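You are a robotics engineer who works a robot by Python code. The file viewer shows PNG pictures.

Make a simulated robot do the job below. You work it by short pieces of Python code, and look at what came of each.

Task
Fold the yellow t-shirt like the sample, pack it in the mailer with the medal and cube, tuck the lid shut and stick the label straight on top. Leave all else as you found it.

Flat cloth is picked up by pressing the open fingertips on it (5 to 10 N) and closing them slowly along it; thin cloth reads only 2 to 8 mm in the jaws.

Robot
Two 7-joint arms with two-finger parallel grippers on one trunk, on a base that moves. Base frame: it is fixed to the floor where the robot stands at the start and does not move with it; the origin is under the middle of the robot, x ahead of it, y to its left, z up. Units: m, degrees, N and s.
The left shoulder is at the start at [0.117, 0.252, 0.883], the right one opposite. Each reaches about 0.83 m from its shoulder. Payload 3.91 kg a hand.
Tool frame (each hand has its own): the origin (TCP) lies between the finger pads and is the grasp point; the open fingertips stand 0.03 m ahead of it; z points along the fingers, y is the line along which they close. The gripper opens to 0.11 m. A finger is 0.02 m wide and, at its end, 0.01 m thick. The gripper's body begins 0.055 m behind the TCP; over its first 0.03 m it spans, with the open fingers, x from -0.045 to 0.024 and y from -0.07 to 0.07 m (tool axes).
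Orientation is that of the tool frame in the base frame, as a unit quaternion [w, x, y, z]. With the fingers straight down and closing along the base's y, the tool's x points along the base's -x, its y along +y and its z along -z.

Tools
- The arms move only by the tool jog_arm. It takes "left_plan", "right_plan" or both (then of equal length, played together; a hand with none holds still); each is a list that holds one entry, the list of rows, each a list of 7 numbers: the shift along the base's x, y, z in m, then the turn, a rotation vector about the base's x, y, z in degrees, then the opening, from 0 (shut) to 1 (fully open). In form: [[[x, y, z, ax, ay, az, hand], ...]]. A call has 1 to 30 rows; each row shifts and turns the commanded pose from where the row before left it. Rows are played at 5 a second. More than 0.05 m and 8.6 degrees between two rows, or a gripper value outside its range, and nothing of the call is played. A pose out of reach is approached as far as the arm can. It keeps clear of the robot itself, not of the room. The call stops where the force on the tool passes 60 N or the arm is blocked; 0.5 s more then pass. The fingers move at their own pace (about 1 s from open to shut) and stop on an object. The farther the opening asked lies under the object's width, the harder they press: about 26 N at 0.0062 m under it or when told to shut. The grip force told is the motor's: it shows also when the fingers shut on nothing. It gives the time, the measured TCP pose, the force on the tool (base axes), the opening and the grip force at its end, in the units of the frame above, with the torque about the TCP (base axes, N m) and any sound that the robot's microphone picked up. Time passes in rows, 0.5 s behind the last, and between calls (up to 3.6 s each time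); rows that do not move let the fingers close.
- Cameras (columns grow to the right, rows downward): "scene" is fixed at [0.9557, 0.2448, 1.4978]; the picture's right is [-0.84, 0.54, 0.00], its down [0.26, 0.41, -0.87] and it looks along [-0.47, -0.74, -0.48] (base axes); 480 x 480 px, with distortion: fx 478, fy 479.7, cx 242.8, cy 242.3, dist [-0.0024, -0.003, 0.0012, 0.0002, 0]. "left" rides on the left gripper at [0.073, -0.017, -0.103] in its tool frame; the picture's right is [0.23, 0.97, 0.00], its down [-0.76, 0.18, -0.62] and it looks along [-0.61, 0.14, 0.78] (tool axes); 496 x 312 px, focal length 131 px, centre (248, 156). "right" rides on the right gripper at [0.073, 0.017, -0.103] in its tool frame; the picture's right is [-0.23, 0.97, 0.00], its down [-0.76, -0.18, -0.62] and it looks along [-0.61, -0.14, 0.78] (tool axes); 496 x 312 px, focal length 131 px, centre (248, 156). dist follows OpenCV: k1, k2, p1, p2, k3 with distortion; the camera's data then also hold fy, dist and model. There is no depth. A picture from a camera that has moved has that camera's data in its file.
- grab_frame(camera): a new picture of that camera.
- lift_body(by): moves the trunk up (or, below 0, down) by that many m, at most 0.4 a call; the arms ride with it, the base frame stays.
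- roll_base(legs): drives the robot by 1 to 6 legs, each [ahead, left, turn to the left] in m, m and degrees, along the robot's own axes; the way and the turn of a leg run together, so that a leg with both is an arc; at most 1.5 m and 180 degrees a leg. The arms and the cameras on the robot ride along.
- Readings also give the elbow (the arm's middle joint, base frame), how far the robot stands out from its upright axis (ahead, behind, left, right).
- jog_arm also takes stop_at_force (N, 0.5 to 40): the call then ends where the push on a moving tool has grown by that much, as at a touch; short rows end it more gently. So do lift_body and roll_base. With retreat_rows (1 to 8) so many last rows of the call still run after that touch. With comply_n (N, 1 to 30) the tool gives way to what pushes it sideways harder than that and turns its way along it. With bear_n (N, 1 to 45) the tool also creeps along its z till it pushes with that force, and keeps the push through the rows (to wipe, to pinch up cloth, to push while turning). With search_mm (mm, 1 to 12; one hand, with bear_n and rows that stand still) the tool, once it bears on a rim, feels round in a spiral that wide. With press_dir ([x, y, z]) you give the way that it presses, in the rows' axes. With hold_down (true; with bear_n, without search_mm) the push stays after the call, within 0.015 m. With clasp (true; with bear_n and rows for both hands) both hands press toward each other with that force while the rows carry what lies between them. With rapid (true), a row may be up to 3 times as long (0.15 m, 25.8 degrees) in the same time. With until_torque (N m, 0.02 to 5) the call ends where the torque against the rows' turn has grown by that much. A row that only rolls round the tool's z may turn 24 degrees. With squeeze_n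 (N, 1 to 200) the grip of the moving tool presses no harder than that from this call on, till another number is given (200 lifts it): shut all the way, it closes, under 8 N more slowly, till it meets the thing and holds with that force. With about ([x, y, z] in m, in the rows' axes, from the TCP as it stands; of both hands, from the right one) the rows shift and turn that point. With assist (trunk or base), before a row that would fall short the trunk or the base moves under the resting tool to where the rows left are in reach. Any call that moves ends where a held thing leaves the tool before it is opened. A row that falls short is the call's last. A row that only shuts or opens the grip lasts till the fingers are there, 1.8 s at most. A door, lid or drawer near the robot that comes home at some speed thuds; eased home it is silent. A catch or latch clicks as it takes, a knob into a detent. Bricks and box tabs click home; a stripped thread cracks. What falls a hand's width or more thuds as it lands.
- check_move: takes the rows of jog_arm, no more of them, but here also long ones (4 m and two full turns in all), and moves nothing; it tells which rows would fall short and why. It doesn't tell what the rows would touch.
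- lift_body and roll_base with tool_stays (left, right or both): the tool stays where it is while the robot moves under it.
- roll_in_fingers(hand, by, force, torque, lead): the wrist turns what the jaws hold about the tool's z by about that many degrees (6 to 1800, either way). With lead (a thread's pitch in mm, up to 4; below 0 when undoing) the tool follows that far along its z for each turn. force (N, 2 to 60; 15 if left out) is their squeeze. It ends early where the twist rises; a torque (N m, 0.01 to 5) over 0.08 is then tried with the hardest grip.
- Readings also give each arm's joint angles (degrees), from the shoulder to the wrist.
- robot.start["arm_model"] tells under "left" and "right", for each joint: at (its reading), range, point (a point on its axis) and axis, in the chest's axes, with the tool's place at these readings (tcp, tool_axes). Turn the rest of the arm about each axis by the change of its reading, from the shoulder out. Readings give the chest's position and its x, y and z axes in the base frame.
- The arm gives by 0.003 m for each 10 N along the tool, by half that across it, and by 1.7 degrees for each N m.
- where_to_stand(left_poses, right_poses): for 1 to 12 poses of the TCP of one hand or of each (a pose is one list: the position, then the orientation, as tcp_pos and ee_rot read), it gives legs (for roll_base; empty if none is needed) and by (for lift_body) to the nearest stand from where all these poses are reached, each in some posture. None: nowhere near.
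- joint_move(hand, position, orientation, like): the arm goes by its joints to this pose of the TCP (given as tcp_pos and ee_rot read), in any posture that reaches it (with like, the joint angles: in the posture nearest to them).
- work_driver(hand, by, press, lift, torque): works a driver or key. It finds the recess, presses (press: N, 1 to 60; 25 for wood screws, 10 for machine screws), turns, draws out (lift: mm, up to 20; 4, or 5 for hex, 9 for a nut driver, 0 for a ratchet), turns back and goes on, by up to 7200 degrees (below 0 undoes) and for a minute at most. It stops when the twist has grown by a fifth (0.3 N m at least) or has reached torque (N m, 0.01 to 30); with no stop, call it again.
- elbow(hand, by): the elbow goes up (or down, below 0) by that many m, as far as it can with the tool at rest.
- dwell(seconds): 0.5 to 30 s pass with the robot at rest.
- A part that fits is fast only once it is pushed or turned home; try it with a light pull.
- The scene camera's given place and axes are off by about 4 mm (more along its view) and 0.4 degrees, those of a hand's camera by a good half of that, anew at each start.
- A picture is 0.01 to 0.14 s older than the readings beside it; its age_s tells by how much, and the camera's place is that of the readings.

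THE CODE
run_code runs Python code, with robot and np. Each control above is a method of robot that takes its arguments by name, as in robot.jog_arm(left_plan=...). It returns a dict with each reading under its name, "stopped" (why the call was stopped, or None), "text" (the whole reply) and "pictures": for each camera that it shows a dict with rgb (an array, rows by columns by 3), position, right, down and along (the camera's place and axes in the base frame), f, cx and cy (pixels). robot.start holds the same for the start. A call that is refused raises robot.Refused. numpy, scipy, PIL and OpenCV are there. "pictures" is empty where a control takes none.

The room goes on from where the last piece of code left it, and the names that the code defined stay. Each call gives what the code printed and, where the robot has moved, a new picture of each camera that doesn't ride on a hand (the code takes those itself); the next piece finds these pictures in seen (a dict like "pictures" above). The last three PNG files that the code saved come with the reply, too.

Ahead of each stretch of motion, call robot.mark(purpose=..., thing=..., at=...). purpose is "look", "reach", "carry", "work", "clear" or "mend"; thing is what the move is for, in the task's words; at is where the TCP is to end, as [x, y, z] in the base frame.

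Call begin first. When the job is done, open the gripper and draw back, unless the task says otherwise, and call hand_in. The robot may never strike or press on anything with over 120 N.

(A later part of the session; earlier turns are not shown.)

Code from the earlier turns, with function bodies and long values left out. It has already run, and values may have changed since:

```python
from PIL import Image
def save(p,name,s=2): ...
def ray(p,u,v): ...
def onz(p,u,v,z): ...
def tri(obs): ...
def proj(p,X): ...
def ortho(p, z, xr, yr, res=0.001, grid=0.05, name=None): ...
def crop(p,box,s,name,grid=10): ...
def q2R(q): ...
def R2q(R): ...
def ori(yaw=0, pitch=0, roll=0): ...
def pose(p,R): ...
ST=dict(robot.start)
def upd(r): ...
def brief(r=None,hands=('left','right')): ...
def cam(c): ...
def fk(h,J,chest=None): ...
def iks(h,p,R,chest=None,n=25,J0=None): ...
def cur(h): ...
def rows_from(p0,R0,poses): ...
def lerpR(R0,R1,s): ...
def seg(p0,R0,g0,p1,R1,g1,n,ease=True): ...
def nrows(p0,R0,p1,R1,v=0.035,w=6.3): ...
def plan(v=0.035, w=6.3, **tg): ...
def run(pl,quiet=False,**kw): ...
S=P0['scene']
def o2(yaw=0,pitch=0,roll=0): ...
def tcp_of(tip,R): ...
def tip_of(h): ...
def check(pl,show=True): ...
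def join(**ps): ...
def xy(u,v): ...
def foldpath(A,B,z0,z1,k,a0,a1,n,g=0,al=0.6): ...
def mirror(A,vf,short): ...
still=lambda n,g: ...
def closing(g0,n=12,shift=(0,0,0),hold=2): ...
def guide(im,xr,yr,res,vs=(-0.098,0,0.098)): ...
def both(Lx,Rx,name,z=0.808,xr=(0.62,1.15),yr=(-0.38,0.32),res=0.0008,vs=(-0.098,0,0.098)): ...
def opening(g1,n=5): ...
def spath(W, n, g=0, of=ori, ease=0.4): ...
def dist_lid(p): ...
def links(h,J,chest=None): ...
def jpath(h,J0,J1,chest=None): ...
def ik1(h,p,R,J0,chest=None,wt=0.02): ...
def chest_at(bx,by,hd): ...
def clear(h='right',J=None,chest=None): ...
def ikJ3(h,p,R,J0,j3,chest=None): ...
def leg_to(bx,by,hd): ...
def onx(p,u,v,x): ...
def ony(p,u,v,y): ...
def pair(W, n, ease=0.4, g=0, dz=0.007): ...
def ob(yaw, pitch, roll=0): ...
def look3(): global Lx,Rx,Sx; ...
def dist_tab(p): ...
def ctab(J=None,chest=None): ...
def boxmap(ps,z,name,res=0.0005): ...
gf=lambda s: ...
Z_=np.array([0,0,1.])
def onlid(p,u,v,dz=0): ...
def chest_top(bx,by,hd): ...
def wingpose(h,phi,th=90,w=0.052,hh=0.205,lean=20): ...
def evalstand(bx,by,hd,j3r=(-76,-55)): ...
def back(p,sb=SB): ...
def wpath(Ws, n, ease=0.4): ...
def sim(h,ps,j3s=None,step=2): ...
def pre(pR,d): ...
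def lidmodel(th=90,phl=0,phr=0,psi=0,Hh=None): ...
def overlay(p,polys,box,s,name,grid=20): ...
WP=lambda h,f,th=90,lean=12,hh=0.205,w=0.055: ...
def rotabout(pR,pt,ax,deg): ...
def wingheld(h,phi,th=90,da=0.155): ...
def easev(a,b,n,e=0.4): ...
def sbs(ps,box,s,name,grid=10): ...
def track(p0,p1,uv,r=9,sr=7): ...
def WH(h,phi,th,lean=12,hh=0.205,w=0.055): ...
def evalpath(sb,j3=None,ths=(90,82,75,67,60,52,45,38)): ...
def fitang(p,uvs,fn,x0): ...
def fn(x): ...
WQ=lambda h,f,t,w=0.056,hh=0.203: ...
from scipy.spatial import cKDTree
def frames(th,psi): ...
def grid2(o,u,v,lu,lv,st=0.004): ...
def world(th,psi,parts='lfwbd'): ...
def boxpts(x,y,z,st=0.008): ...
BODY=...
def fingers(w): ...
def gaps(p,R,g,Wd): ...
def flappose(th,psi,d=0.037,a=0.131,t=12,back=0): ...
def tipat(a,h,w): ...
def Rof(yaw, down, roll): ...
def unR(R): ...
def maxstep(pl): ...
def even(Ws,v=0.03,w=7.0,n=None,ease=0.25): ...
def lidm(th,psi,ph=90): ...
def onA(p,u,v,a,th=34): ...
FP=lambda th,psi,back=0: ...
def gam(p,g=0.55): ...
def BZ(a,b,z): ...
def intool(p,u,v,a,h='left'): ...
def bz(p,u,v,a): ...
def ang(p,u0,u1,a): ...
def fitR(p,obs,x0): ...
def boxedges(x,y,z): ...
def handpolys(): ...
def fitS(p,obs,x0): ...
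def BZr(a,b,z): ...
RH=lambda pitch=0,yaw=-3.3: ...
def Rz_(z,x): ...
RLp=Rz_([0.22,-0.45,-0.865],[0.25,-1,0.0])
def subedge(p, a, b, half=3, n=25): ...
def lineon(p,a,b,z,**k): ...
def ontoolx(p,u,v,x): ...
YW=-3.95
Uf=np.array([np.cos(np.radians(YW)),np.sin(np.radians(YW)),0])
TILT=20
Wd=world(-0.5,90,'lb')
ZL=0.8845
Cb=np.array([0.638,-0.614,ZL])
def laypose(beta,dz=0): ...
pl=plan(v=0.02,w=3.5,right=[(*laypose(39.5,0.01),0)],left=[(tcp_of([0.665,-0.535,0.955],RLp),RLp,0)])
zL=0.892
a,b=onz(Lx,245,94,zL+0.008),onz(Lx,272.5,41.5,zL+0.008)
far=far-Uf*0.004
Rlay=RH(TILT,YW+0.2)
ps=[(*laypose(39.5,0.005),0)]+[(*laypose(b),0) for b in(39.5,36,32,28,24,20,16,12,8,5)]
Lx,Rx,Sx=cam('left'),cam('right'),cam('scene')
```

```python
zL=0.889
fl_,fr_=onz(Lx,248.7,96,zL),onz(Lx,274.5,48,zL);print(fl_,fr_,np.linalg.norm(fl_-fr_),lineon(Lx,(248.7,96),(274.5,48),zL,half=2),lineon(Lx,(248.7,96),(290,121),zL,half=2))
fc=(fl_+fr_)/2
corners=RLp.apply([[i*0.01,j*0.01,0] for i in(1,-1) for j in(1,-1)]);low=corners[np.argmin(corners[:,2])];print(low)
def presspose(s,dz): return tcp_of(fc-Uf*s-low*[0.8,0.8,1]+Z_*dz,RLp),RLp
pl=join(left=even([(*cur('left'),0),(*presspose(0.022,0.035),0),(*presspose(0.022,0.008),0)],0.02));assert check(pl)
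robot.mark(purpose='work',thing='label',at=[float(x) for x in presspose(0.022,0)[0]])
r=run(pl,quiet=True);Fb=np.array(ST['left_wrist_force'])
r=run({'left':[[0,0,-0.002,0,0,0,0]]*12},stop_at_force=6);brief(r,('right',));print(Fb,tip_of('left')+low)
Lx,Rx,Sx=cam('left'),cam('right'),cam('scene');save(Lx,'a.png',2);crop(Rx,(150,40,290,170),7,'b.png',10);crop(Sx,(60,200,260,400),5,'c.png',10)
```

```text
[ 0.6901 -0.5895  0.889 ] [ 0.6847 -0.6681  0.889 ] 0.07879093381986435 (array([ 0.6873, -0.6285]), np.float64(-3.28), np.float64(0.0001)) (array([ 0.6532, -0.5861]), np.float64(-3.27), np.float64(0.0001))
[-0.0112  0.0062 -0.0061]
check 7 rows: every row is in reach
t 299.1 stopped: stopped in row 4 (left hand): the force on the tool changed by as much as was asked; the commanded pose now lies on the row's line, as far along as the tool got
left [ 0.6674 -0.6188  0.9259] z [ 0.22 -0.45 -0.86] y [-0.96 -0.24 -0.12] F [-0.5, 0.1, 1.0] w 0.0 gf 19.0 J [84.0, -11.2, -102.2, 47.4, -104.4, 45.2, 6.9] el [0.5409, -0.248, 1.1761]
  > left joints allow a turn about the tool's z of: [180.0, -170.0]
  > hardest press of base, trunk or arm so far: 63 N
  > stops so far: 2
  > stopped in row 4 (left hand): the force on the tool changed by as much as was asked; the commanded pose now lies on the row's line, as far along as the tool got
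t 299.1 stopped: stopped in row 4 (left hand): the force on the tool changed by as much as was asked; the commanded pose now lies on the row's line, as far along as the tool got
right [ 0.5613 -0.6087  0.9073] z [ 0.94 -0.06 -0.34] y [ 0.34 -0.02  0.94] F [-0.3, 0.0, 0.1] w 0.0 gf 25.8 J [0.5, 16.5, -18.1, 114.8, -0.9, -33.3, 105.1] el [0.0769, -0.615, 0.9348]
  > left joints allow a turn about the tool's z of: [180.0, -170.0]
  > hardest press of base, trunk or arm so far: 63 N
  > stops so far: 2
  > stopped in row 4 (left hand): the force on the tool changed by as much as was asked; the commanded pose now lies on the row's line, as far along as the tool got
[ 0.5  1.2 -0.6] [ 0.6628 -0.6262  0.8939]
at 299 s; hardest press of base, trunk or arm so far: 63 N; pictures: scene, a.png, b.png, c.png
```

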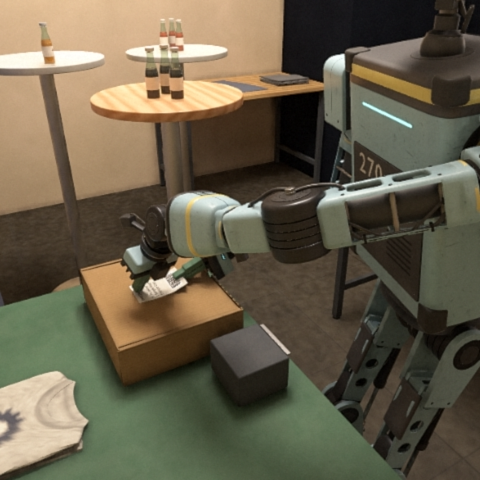

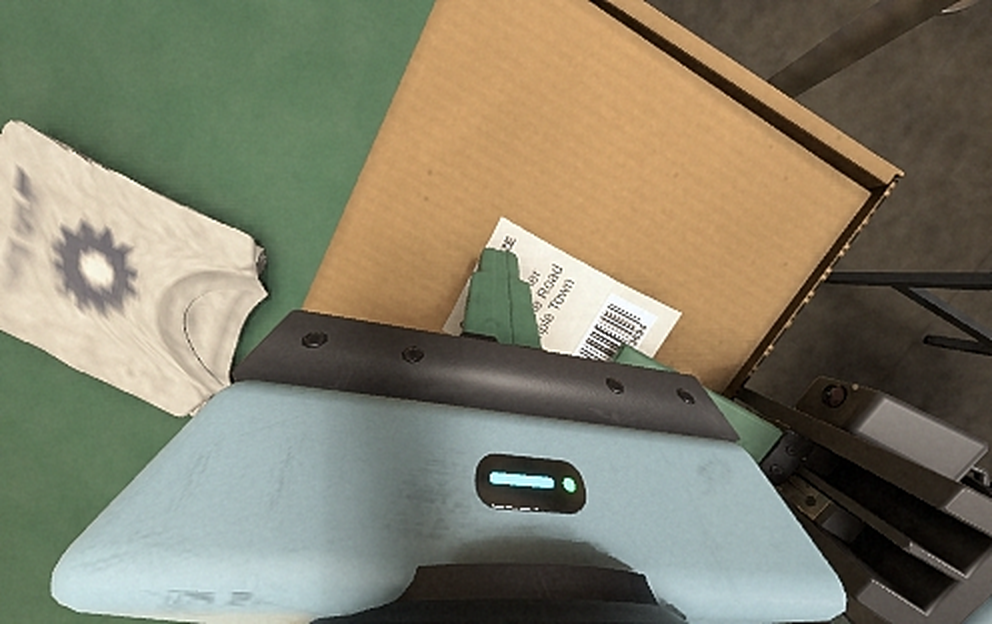

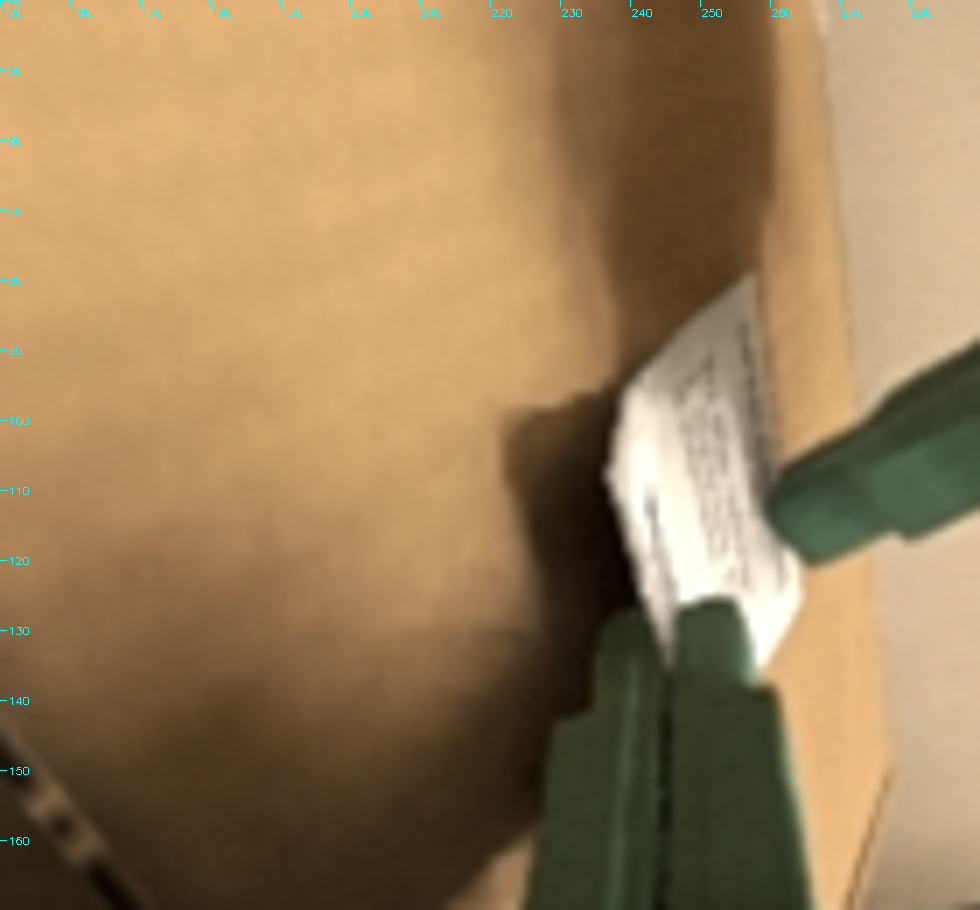

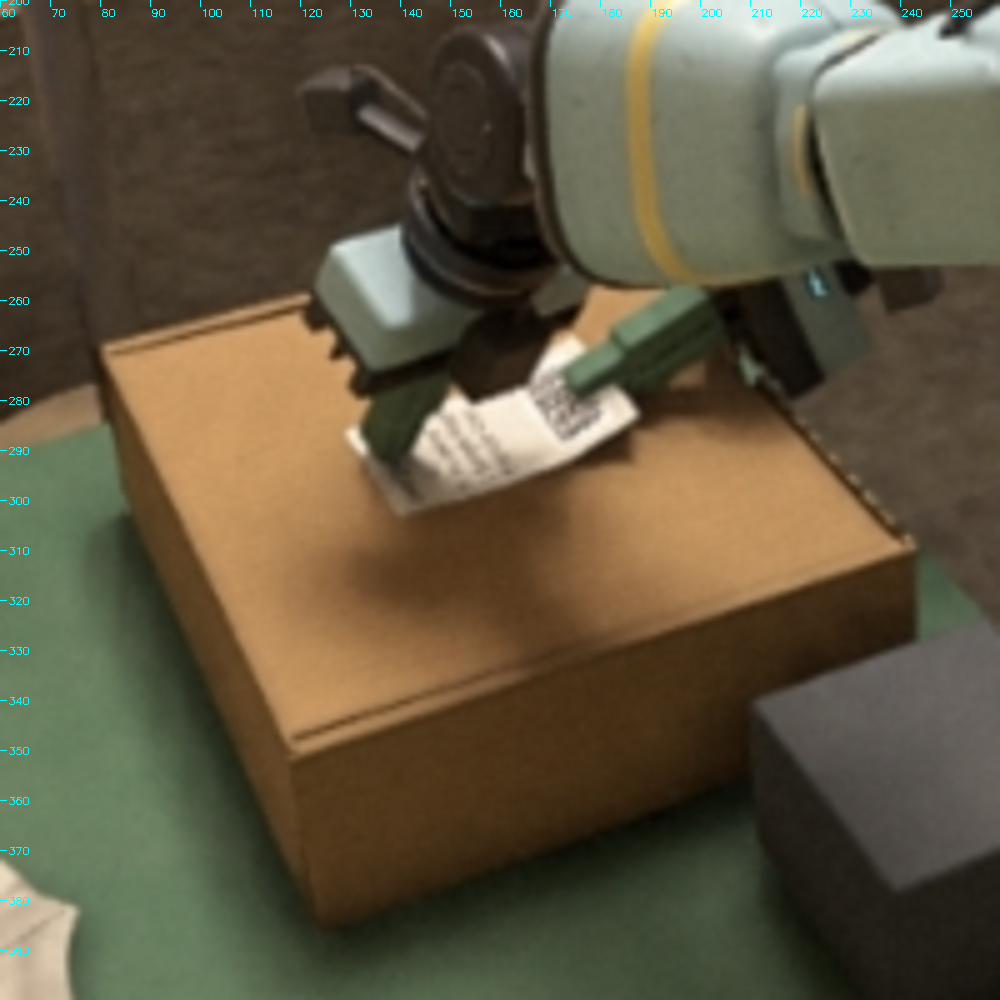

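```python
r=run({'left':still(4,0)},bear_n=5,press_dir=[0,0,-1],hold_down=True)
pt,Rt=cur('right');zr=Rt.as_matrix()[:,2];g12=0.012/0.11
ps=[(pt+0.001*Z_,Rt,g12),(pt+0.0035*Z_,Rt,g12),(pt+0.004*Z_-0.003*zr,Rt,g12),(pt+0.004*Z_-0.012*zr,Rt,g12),(pt+0.004*Z_-0.026*zr,Rt,g12),(pt+0.005*Z_-0.044*zr,Rt,g12),(pt+0.008*Z_-0.062*zr,Rt,g12),(pt+0.012*Z_-0.075*zr,Rt,g12)]
pl=join(right=ps);assert check(pl)
robot.mark(purpose='clear',thing='label',at=[float(x) for x in ps[-1][0]])
r=run(pl);brief(r,('left',))
Lx,Rx,Sx=cam('left'),cam('right'),cam('scene');save(Lx,'a.png',2);crop(Rx,(150,40,290,170),7,'b.png',10);crop(Sx,(60,200,260,400),5,'c.png',10)
```

```text
t 300.0 stopped: None
left [ 0.6674 -0.6187  0.9256] z [ 0.22 -0.45 -0.86] y [-0.96 -0.24 -0.12] F [-0.5, 0.4, 5.5] w 0.0 gf 18.8 J [83.9, -11.2, -102.2, 47.4, -104.5, 45.0, 6.9] el [0.5409, -0.248, 1.1761]
  > left joints allow a turn about the tool's z of: [180.0, -170.0]
  > hardest press of base, trunk or arm so far: 63 N
  > stops so far: 2
check 8 rows: every row is in reach
t 302.1 stopped: None
right [ 0.4908 -0.6039  0.945 ] z [ 0.94 -0.06 -0.34] y [ 0.34 -0.02  0.94] F [0.0, -0.1, 0.0] w 0.0121 gf 0.0 J [-10.9, 20.7, -14.5, 131.1, -1.1, -37.9, 106.1] el [0.011, -0.619, 0.9512]
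  > right joints allow a turn about the tool's z of: [70.0, -360.0]
  > hardest press of base, trunk or arm so far: 63 N
  > stops so far: 2
t 302.1 stopped: None
left [ 0.6673 -0.6188  0.9253] z [ 0.22 -0.45 -0.86] y [-0.96 -0.24 -0.12] F [-0.5, 0.8, 5.2] w 0.0 gf 19.1 J [84.2, -11.0, -102.2, 47.8, -104.7, 45.1, 7.3] el [0.5429, -0.2481, 1.1759]
  > right joints allow a turn about the tool's z of: [70.0, -360.0]
  > hardest press of base, trunk or arm so far: 63 N
  > stops so far: 2
at 302 s; hardest press of base, trunk or arm so far: 63 N; pictures: scene, a.png, b.png, c.png
```

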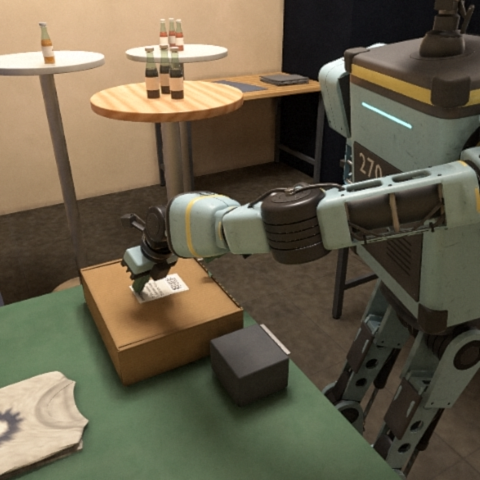

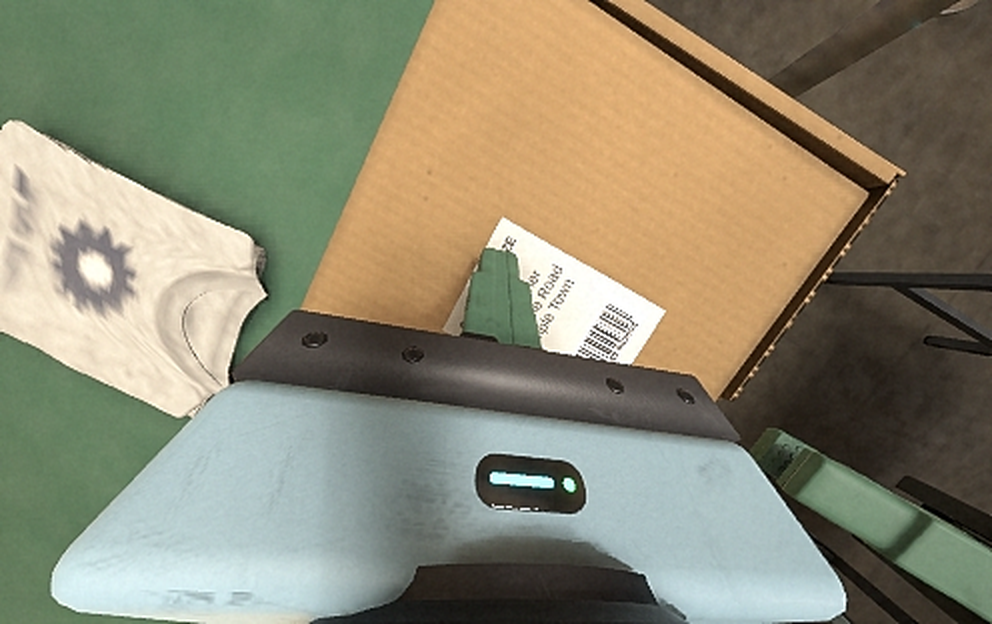

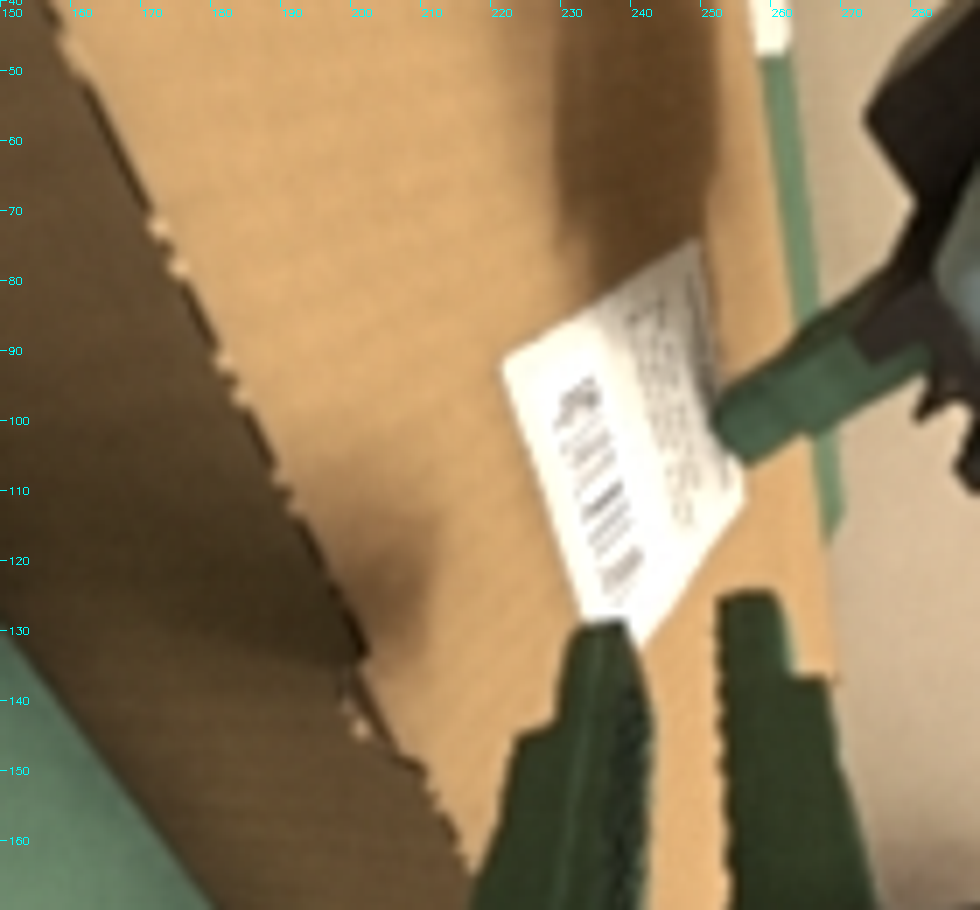

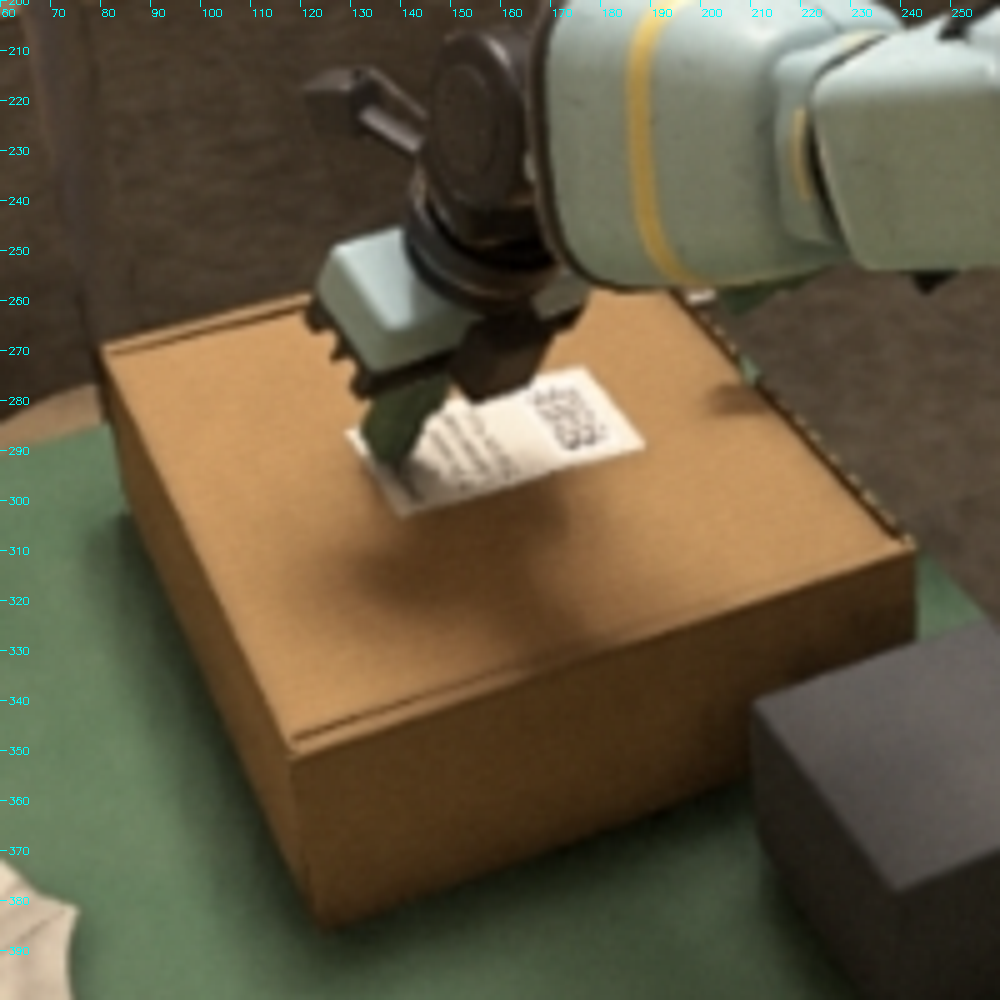

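```python
Rd=ob(-3.75,38);gd=0.035/0.11
def dab(s,dz): return tcp_of(far-Uf*(s-0.008)+Z_*(0.0062+dz),Rd),Rd
pr0,Rr0=cur('right');pl0,Rl0=cur('left')
Rm=lerpR(Rr0,Rd,0.55)
WsR=[(pr0,Rr0,g12),(tcp_of([0.575,-0.61,0.945],Rm),Rm,gd),(*dab(0.028,0.03),gd),(*dab(0.02,0.006),gd)]
psR=even(WsR,0.02,7)
WsL=[(pl0,Rl0,0),(pl0+[-0.003,0.02,0.045],Rl0,0.1),(pl0+[-0.03,0.15,0.11],Rl0,0.5),(pl0+[-0.08,0.28,0.13],Rl0,1.0),(pl0+[-0.11,0.35,0.13],Rl0,1.0)]
psL=even(WsL,n=len(psR),ease=0.3)
J=np.array(ST['right_joint angles']);Wd=world(-1,90,'lb')
for (p,R,g),(p2,R2,g2) in list(zip(psR,psL))[1::2]:
    J,e=ik1('right',p,R,J);print(J.round(),round(e,1),ctab(J),gaps(p,R,g,Wd),'hands',round(cKDTree(p+R.apply(BODY)).query(p2+R2.apply(BODY))[0].min(),3))
pl=join(left=psL,right=psR);print(len(psR),maxstep(pl));check(pl)
```

```text
[ -6.  28. -18. 131.   3. -43. 101.] 0.0 0.299 {'l': (0.088, 0.037), 'b': (0.079, 0.037)} hands 0.09
[  2.  34. -22. 131.   8. -49.  94.] 0.0 0.267 {'l': (0.082, 0.039), 'b': (0.073, 0.04)} hands 0.083
[ 11.  39. -28. 129.  14. -54.  85.] 0.0 0.232 {'l': (0.077, 0.04), 'b': (0.068, 0.047)} hands 0.08
[ 22.  41. -34. 125.  20. -60.  73.] 0.0 0.199 {'l': (0.071, 0.04), 'b': (0.063, 0.061)} hands 0.103
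[ 32.  39. -41. 119.  25. -66.  61.] 0.0 0.174 {'l': (0.074, 0.039), 'b': (0.07, 0.083)} hands 0.137
[ 41.  36. -47. 111.  28. -70.  48.] 0.0 0.161 {'l': (0.073, 0.036), 'b': (0.066, 0.11)} hands 0.173
[ 48.  32. -52. 102.  29. -72.  38.] 0.0 0.16 {'l': (0.069, 0.028), 'b': (0.066, 0.126)} hands 0.204
[ 47.  31. -53.  98.  27. -68.  37.] 0.0 0.169 {'l': (0.045, 0.005), 'b': (0.046, 0.119)} hands 0.246
16 {'left': (np.float64(0.031), np.float64(0.0)), 'right': (np.float64(0.017), np.float64(7.8))}
check 16 rows: every row is in reach
at 302 s; hardest press of base, trunk or arm so far: 63 N; pictures: scene
```

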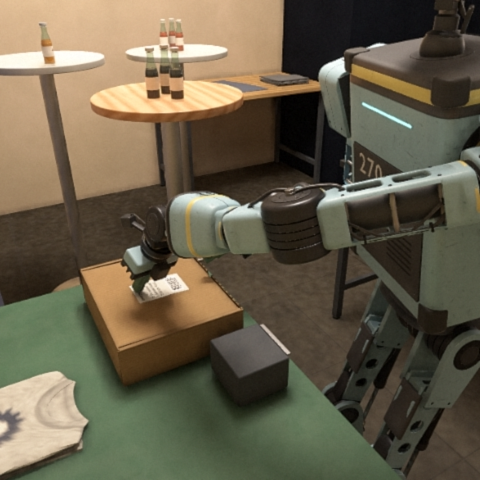

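```python
robot.mark(purpose='work',thing='label',at=[float(x) for x in dab(0.02,0)[0]])
r=run(pl);assert not r['stopped']
Lx,Rx,Sx=cam('left'),cam('right'),cam('scene');save(Lx,'a.png',2);crop(Rx,(150,30,350,170),5,'b.png',10);crop(Sx,(60,200,260,400),5,'c.png',10)
```

```text
t 305.7 stopped: None
left [ 0.5572 -0.2694  1.054 ] z [ 0.23 -0.45 -0.86] y [-0.96 -0.24 -0.12] F [-0.4, -0.5, 0.3] w 0.11 gf 0.0 J [103.1, 55.9, -105.5, 141.2, -119.1, 58.8, 34.3] el [0.5601, 0.117, 1.271]
right [ 0.6517 -0.6152  0.9209] z [ 0.62 -0.04 -0.79] y [0.06 1.   0.01] F [-0.1, 0.2, -0.4] w 0.035 gf 0.1 J [48.9, 32.1, -55.7, 98.2, 28.0, -66.8, 39.2] el [0.262, -0.752, 1.0481]
  > left joints allow a turn about the tool's z of: [230.0, -150.0]
  > right joints allow a turn about the tool's z of: [170.0, -280.0]
  > hardest press of base, trunk or arm so far: 63 N
  > stops so far: 2
at 306 s; hardest press of base, trunk or arm so far: 63 N; pictures: scene, a.png, b.png, c.png
```

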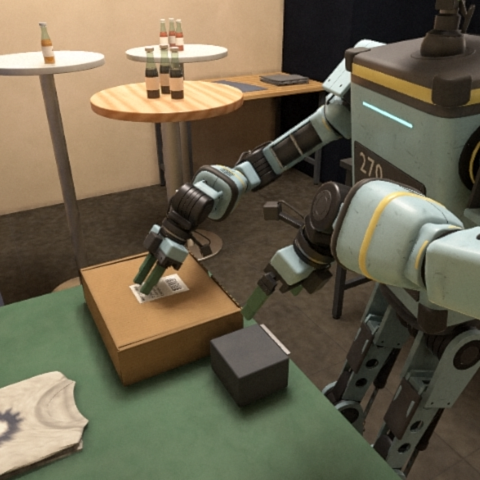

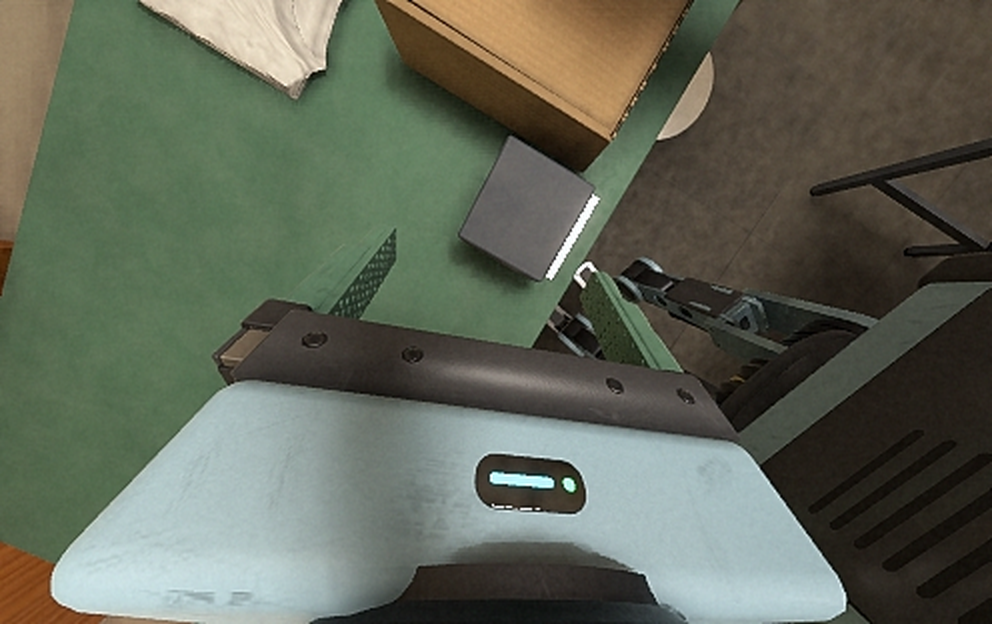

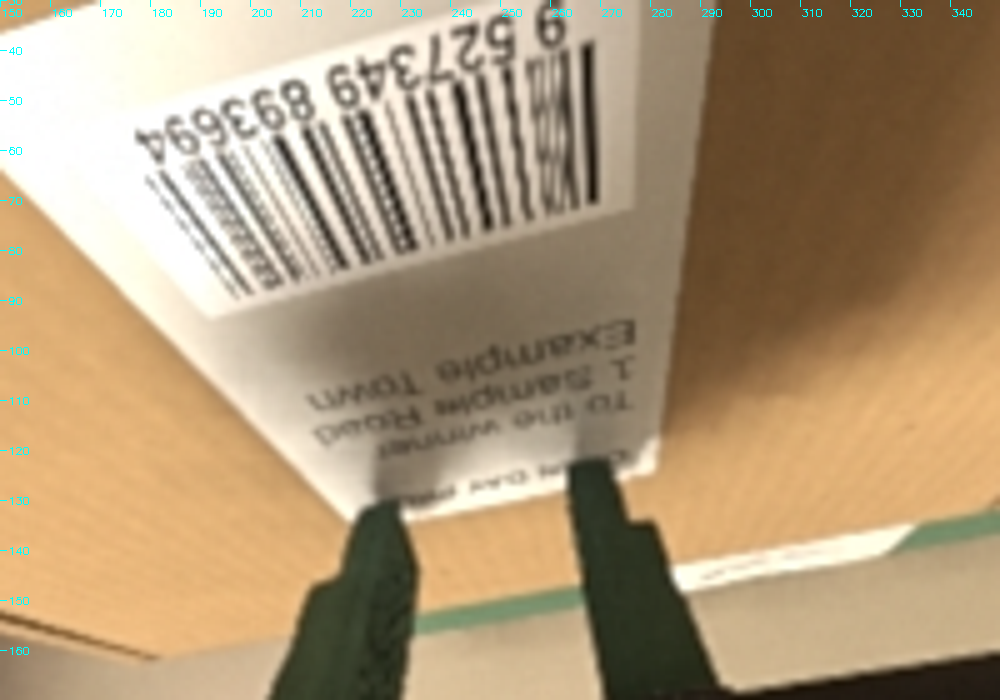

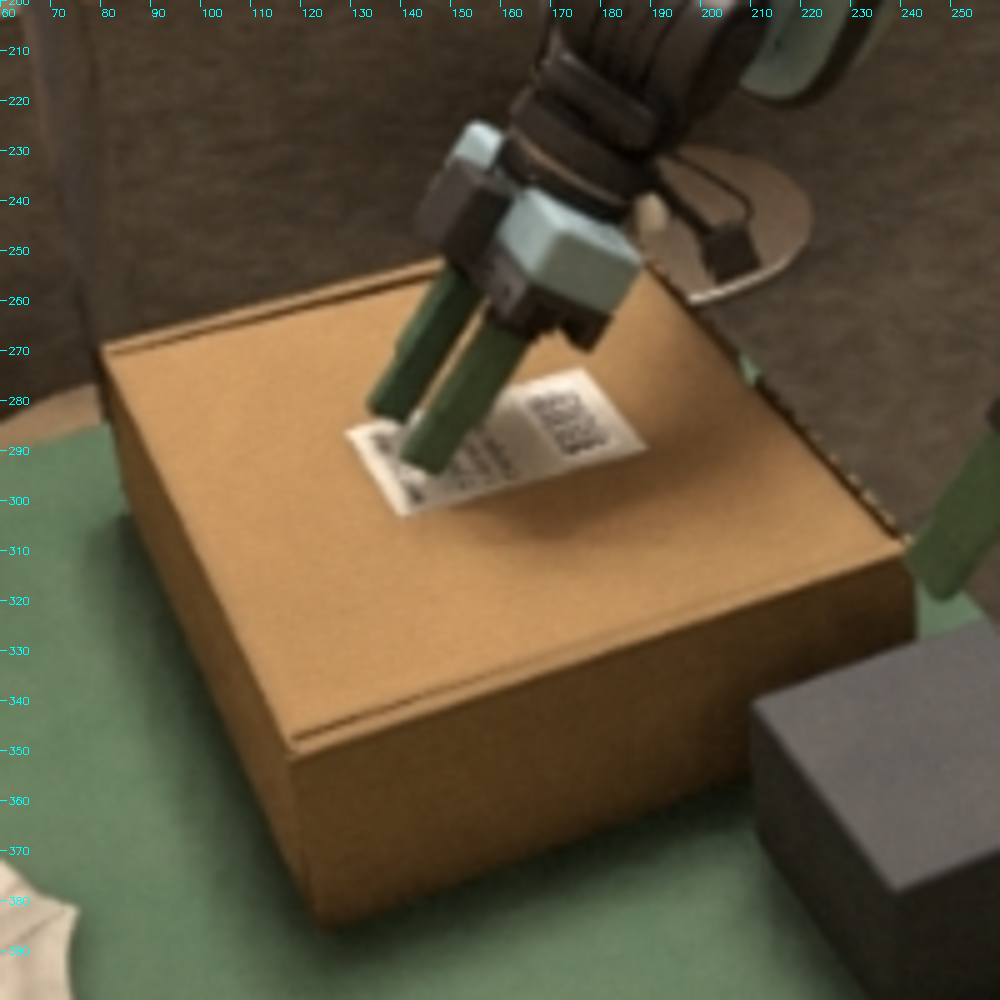

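```python
for i,s in enumerate((0.02,0.058,0.097)):
    if i:
        p,R=cur('right');d=-Uf*(0.0385)
        ps=[(p+0.007*Z_+0.08*d,R,gd),(p+0.011*Z_+0.5*d,R,gd),(p+0.008*Z_+0.92*d,R,gd),(p+0.003*Z_+d,R,gd)]
        r=run(join(right=ps),quiet=True)
        if r['stopped']: brief(r);break
    r=run({'right':still(6 if i==0 else 5,gd)},quiet=True,bear_n=10,press_dir=[0,0,-1])
    print(s,r['stopped'],ST['right_wrist_force'],ST['right_torque'],tip_of('right').round(4),[l for l in r['text'].split('\n') if 'sound' in l or 'heard' in l])
Rx,Sx=cam('right'),cam('scene');crop(Rx,(150,30,350,170),5,'b.png',10);crop(Sx,(60,200,260,400),5,'c.png',10)
```

```text
0.02 None [-2.4, -0.8, 11.0] [0.0, -0.13, -0.04] [ 0.6703 -0.6166  0.8924] []
0.058 None [-0.1, -1.6, 11.0] [-0.01, -0.18, -0.05] [ 0.6322 -0.6138  0.892 ] []
0.097 None [0.3, -1.7, 10.9] [-0.02, -0.16, -0.05] [ 0.5939 -0.6111  0.8911] []
at 312 s; hardest press of base, trunk or arm so far: 63 N; pictures: scene, b.png, c.png
```

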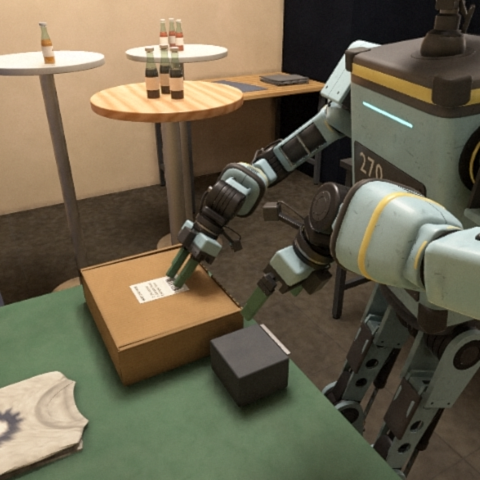

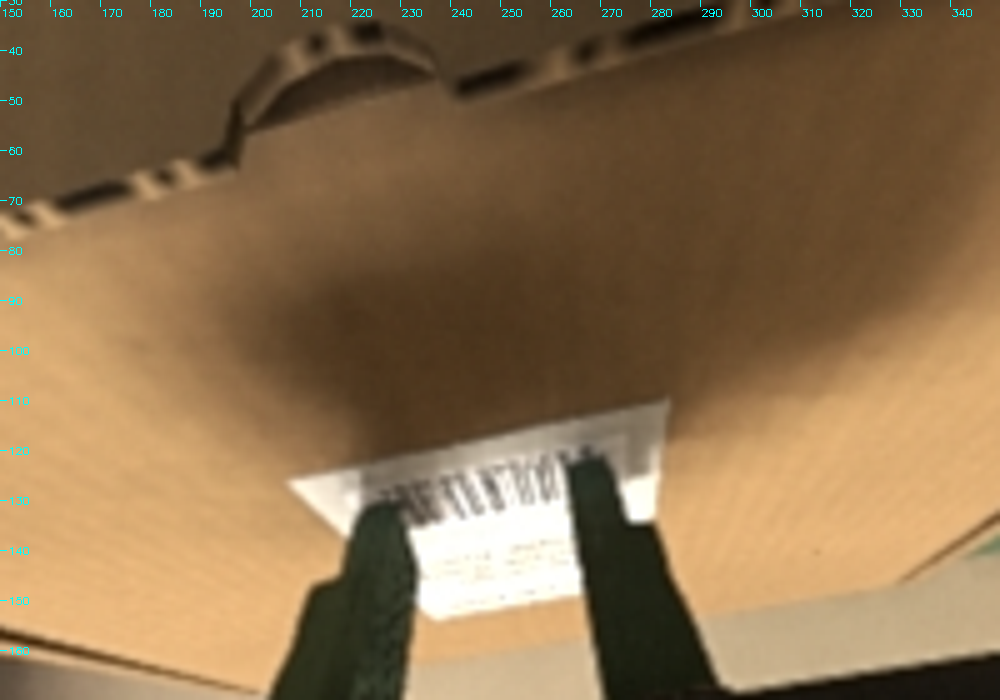

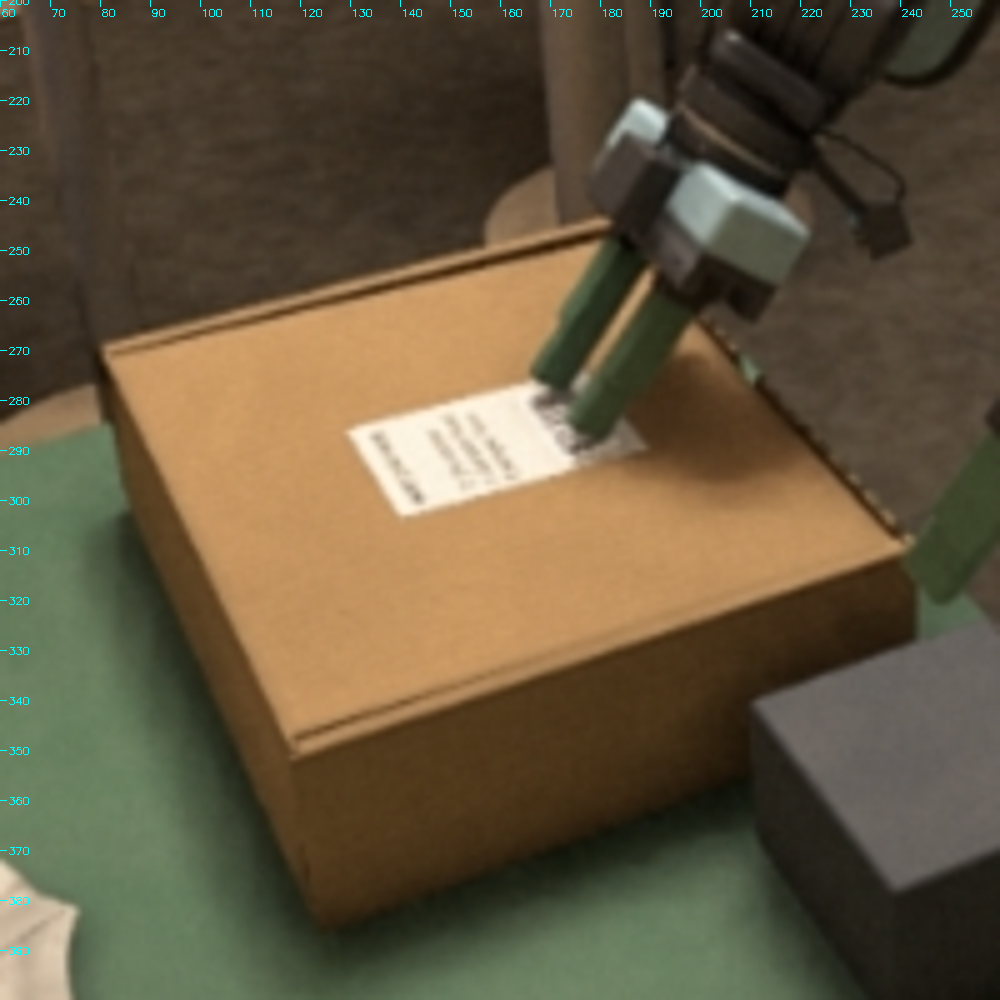

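```python
p,R=cur('right')
Ws=[(p,R,gd),(p+[-0.012,0,0.045],R,0.55),(p+[-0.07,0.005,0.125],R,1.0)]
ps=even(Ws,0.025);sim('right',ps);pl=join(right=ps);assert check(pl)
robot.mark(purpose='clear',thing='label',at=[float(x) for x in ps[-1][0]])
r=run(pl);print(ctab())
Lx,Rx,Sx=cam('left'),cam('right'),cam('scene')
crop(Sx,(60,220,300,410),4,'a.png',10);save(Rx,'b.png',2)
sbs([S,Sx],(0,0,480,480),1,'c.png',0)
zs=0.884
print('label',lineon(Sx,(129.3,286.3),(140,303.3),zs,half=2),lineon(Sx,(140,303.3),(189.5,290),zs,half=2),lineon(Sx,(129.3,286.3),(177,274),zs,half=2),lineon(Sx,(177,274),(189.5,290),zs,half=2))
print('box',lineon(Sx,(80,269.5),(118.5,350.5),0.887),lineon(Sx,(119,351),(243,310),0.886))
for nm,uv,rr in(('bottles',(164,72),20),('round table rim',(110,108),15),('sample',(50,410),25),('dispenser',(240,385),12),('far bottle',(47,45),12)):
    try: print(nm,track(S,Sx,uv,rr,5))
    except Exception as e: print(nm,e)
```

```text
right None [(0.0, 120, -75, 0.136), (0.0, 130, -82, 0.118), (0.0, 137, -88, 0.105)]
check 6 rows: every row is in reach
t 313.6 stopped: None
right [ 0.5043 -0.6053  1.0345] z [ 0.61 -0.03 -0.79] y [0.07 1.   0.01] F [0.1, -0.1, -0.3] w 0.1094 gf 0.0 J [44.6, 48.8, -47.0, 137.6, 35.7, -88.3, 50.9] el [0.1901, -0.812, 1.082]
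  > right joints allow a turn about the tool's z of: [180.0, -280.0]
  > hardest press of base, trunk or arm so far: 63 N
  > stops so far: 2
0.106
label (array([ 0.6854, -0.6165]), np.float64(-4.01), np.float64(0.0005)) (array([ 0.6324, -0.5733]), np.float64(-5.01), np.float64(0.0005)) (array([ 0.6269, -0.6497]), np.float64(-5.74), np.float64(0.0006)) (array([ 0.5719, -0.6038]), np.float64(-3.36), np.float64(0.0005))
box (array([ 0.7696, -0.6053]), np.float64(-3.86), np.float64(0.0004)) (array([ 0.6582, -0.4483]), np.float64(-3.73), np.float64(0.0004))
bottles (array([0., 0.]), 1.0)
round table rim (array([0., 0.]), 1.0)
sample (array([0., 0.]), 0.87)
dispenser (array([-0.25,  0.  ]), 0.99)
far bottle (array([0., 0.]), 1.0)
at 314 s; hardest press of base, trunk or arm so far: 63 N; pictures: scene, b.png, t.png, c.png
```

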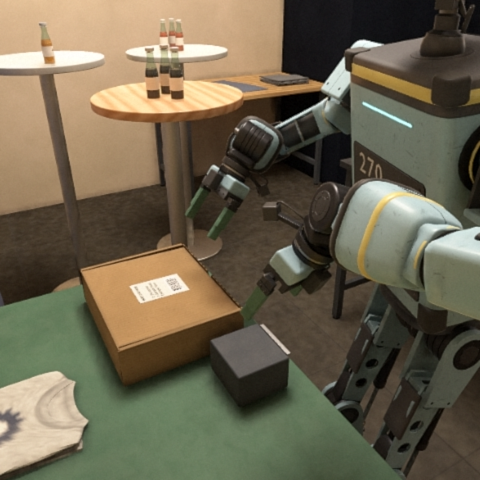

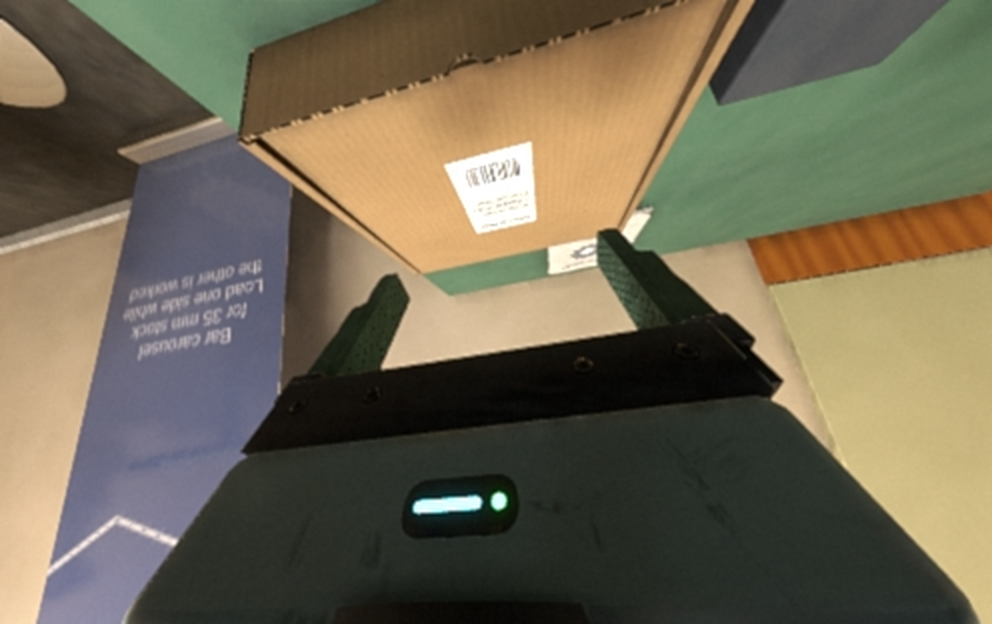

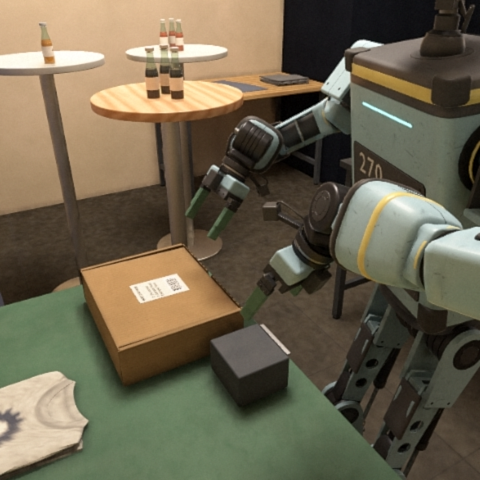

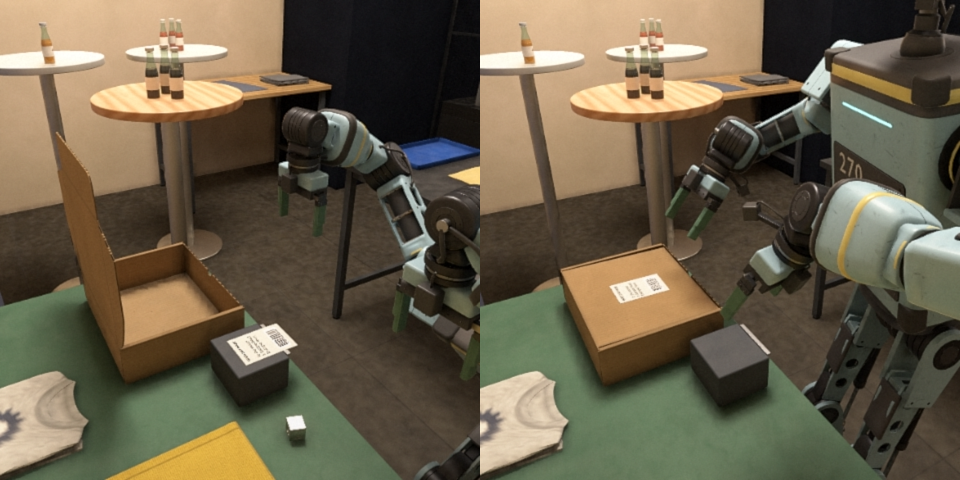

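```python
z=0.885
print('label',lineon(Rx,(222.3,82),(237.8,117),z,half=2),lineon(Rx,(265.7,70.7),(268.3,110.3),z,half=2),lineon(Rx,(222.3,82),(265.7,70.7),z,half=2),lineon(Rx,(237.8,117),(268.3,110.3),z,half=2))
print('box',lineon(Rx,(120,71.5),(209,137),0.888,half=2),lineon(Rx,(378,0),(312,113),0.888,half=2))
Image.fromarray(ortho(Rx,z,(0.47,0.81),(-0.81,-0.42),0.0005,0)).save('a.png')
```

```text
label (array([ 0.6131, -0.6496]), np.float64(-4.31), np.float64(0.0004)) (array([ 0.6175, -0.5722]), np.float64(-3.57), np.float64(0.0002)) (array([ 0.5661, -0.6072]), np.float64(-4.29), np.float64(0.0003)) (array([ 0.6858, -0.6159]), np.float64(-4.43), np.float64(0.0006))
box (array([ 0.5768, -0.7682]), np.float64(-0.62), np.float64(0.0022)) (array([ 0.5964, -0.4431]), np.float64(-4.13), np.float64(0.0004))
at 314 s; hardest press of base, trunk or arm so far: 63 N; pictures: a.png
```

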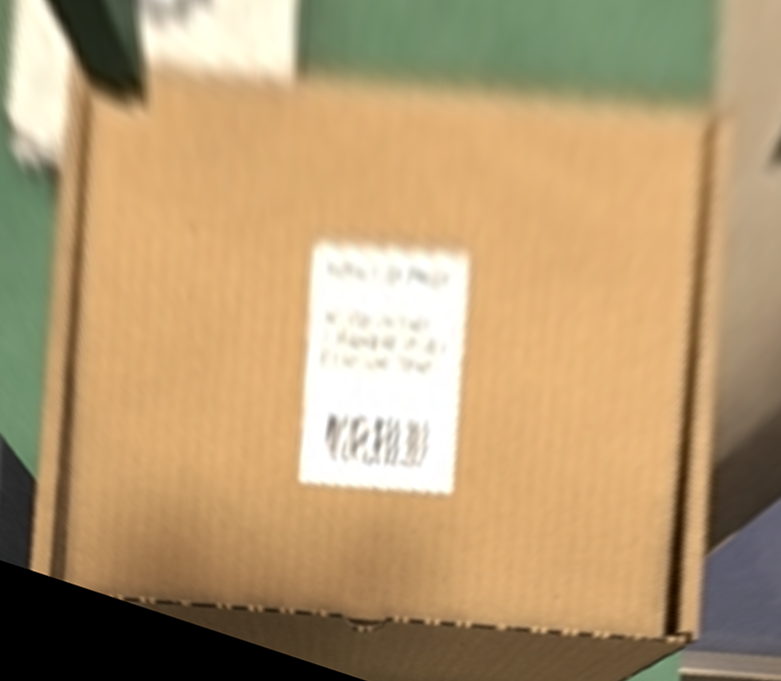

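Request:
hand_in()

```text
Handed in.
```

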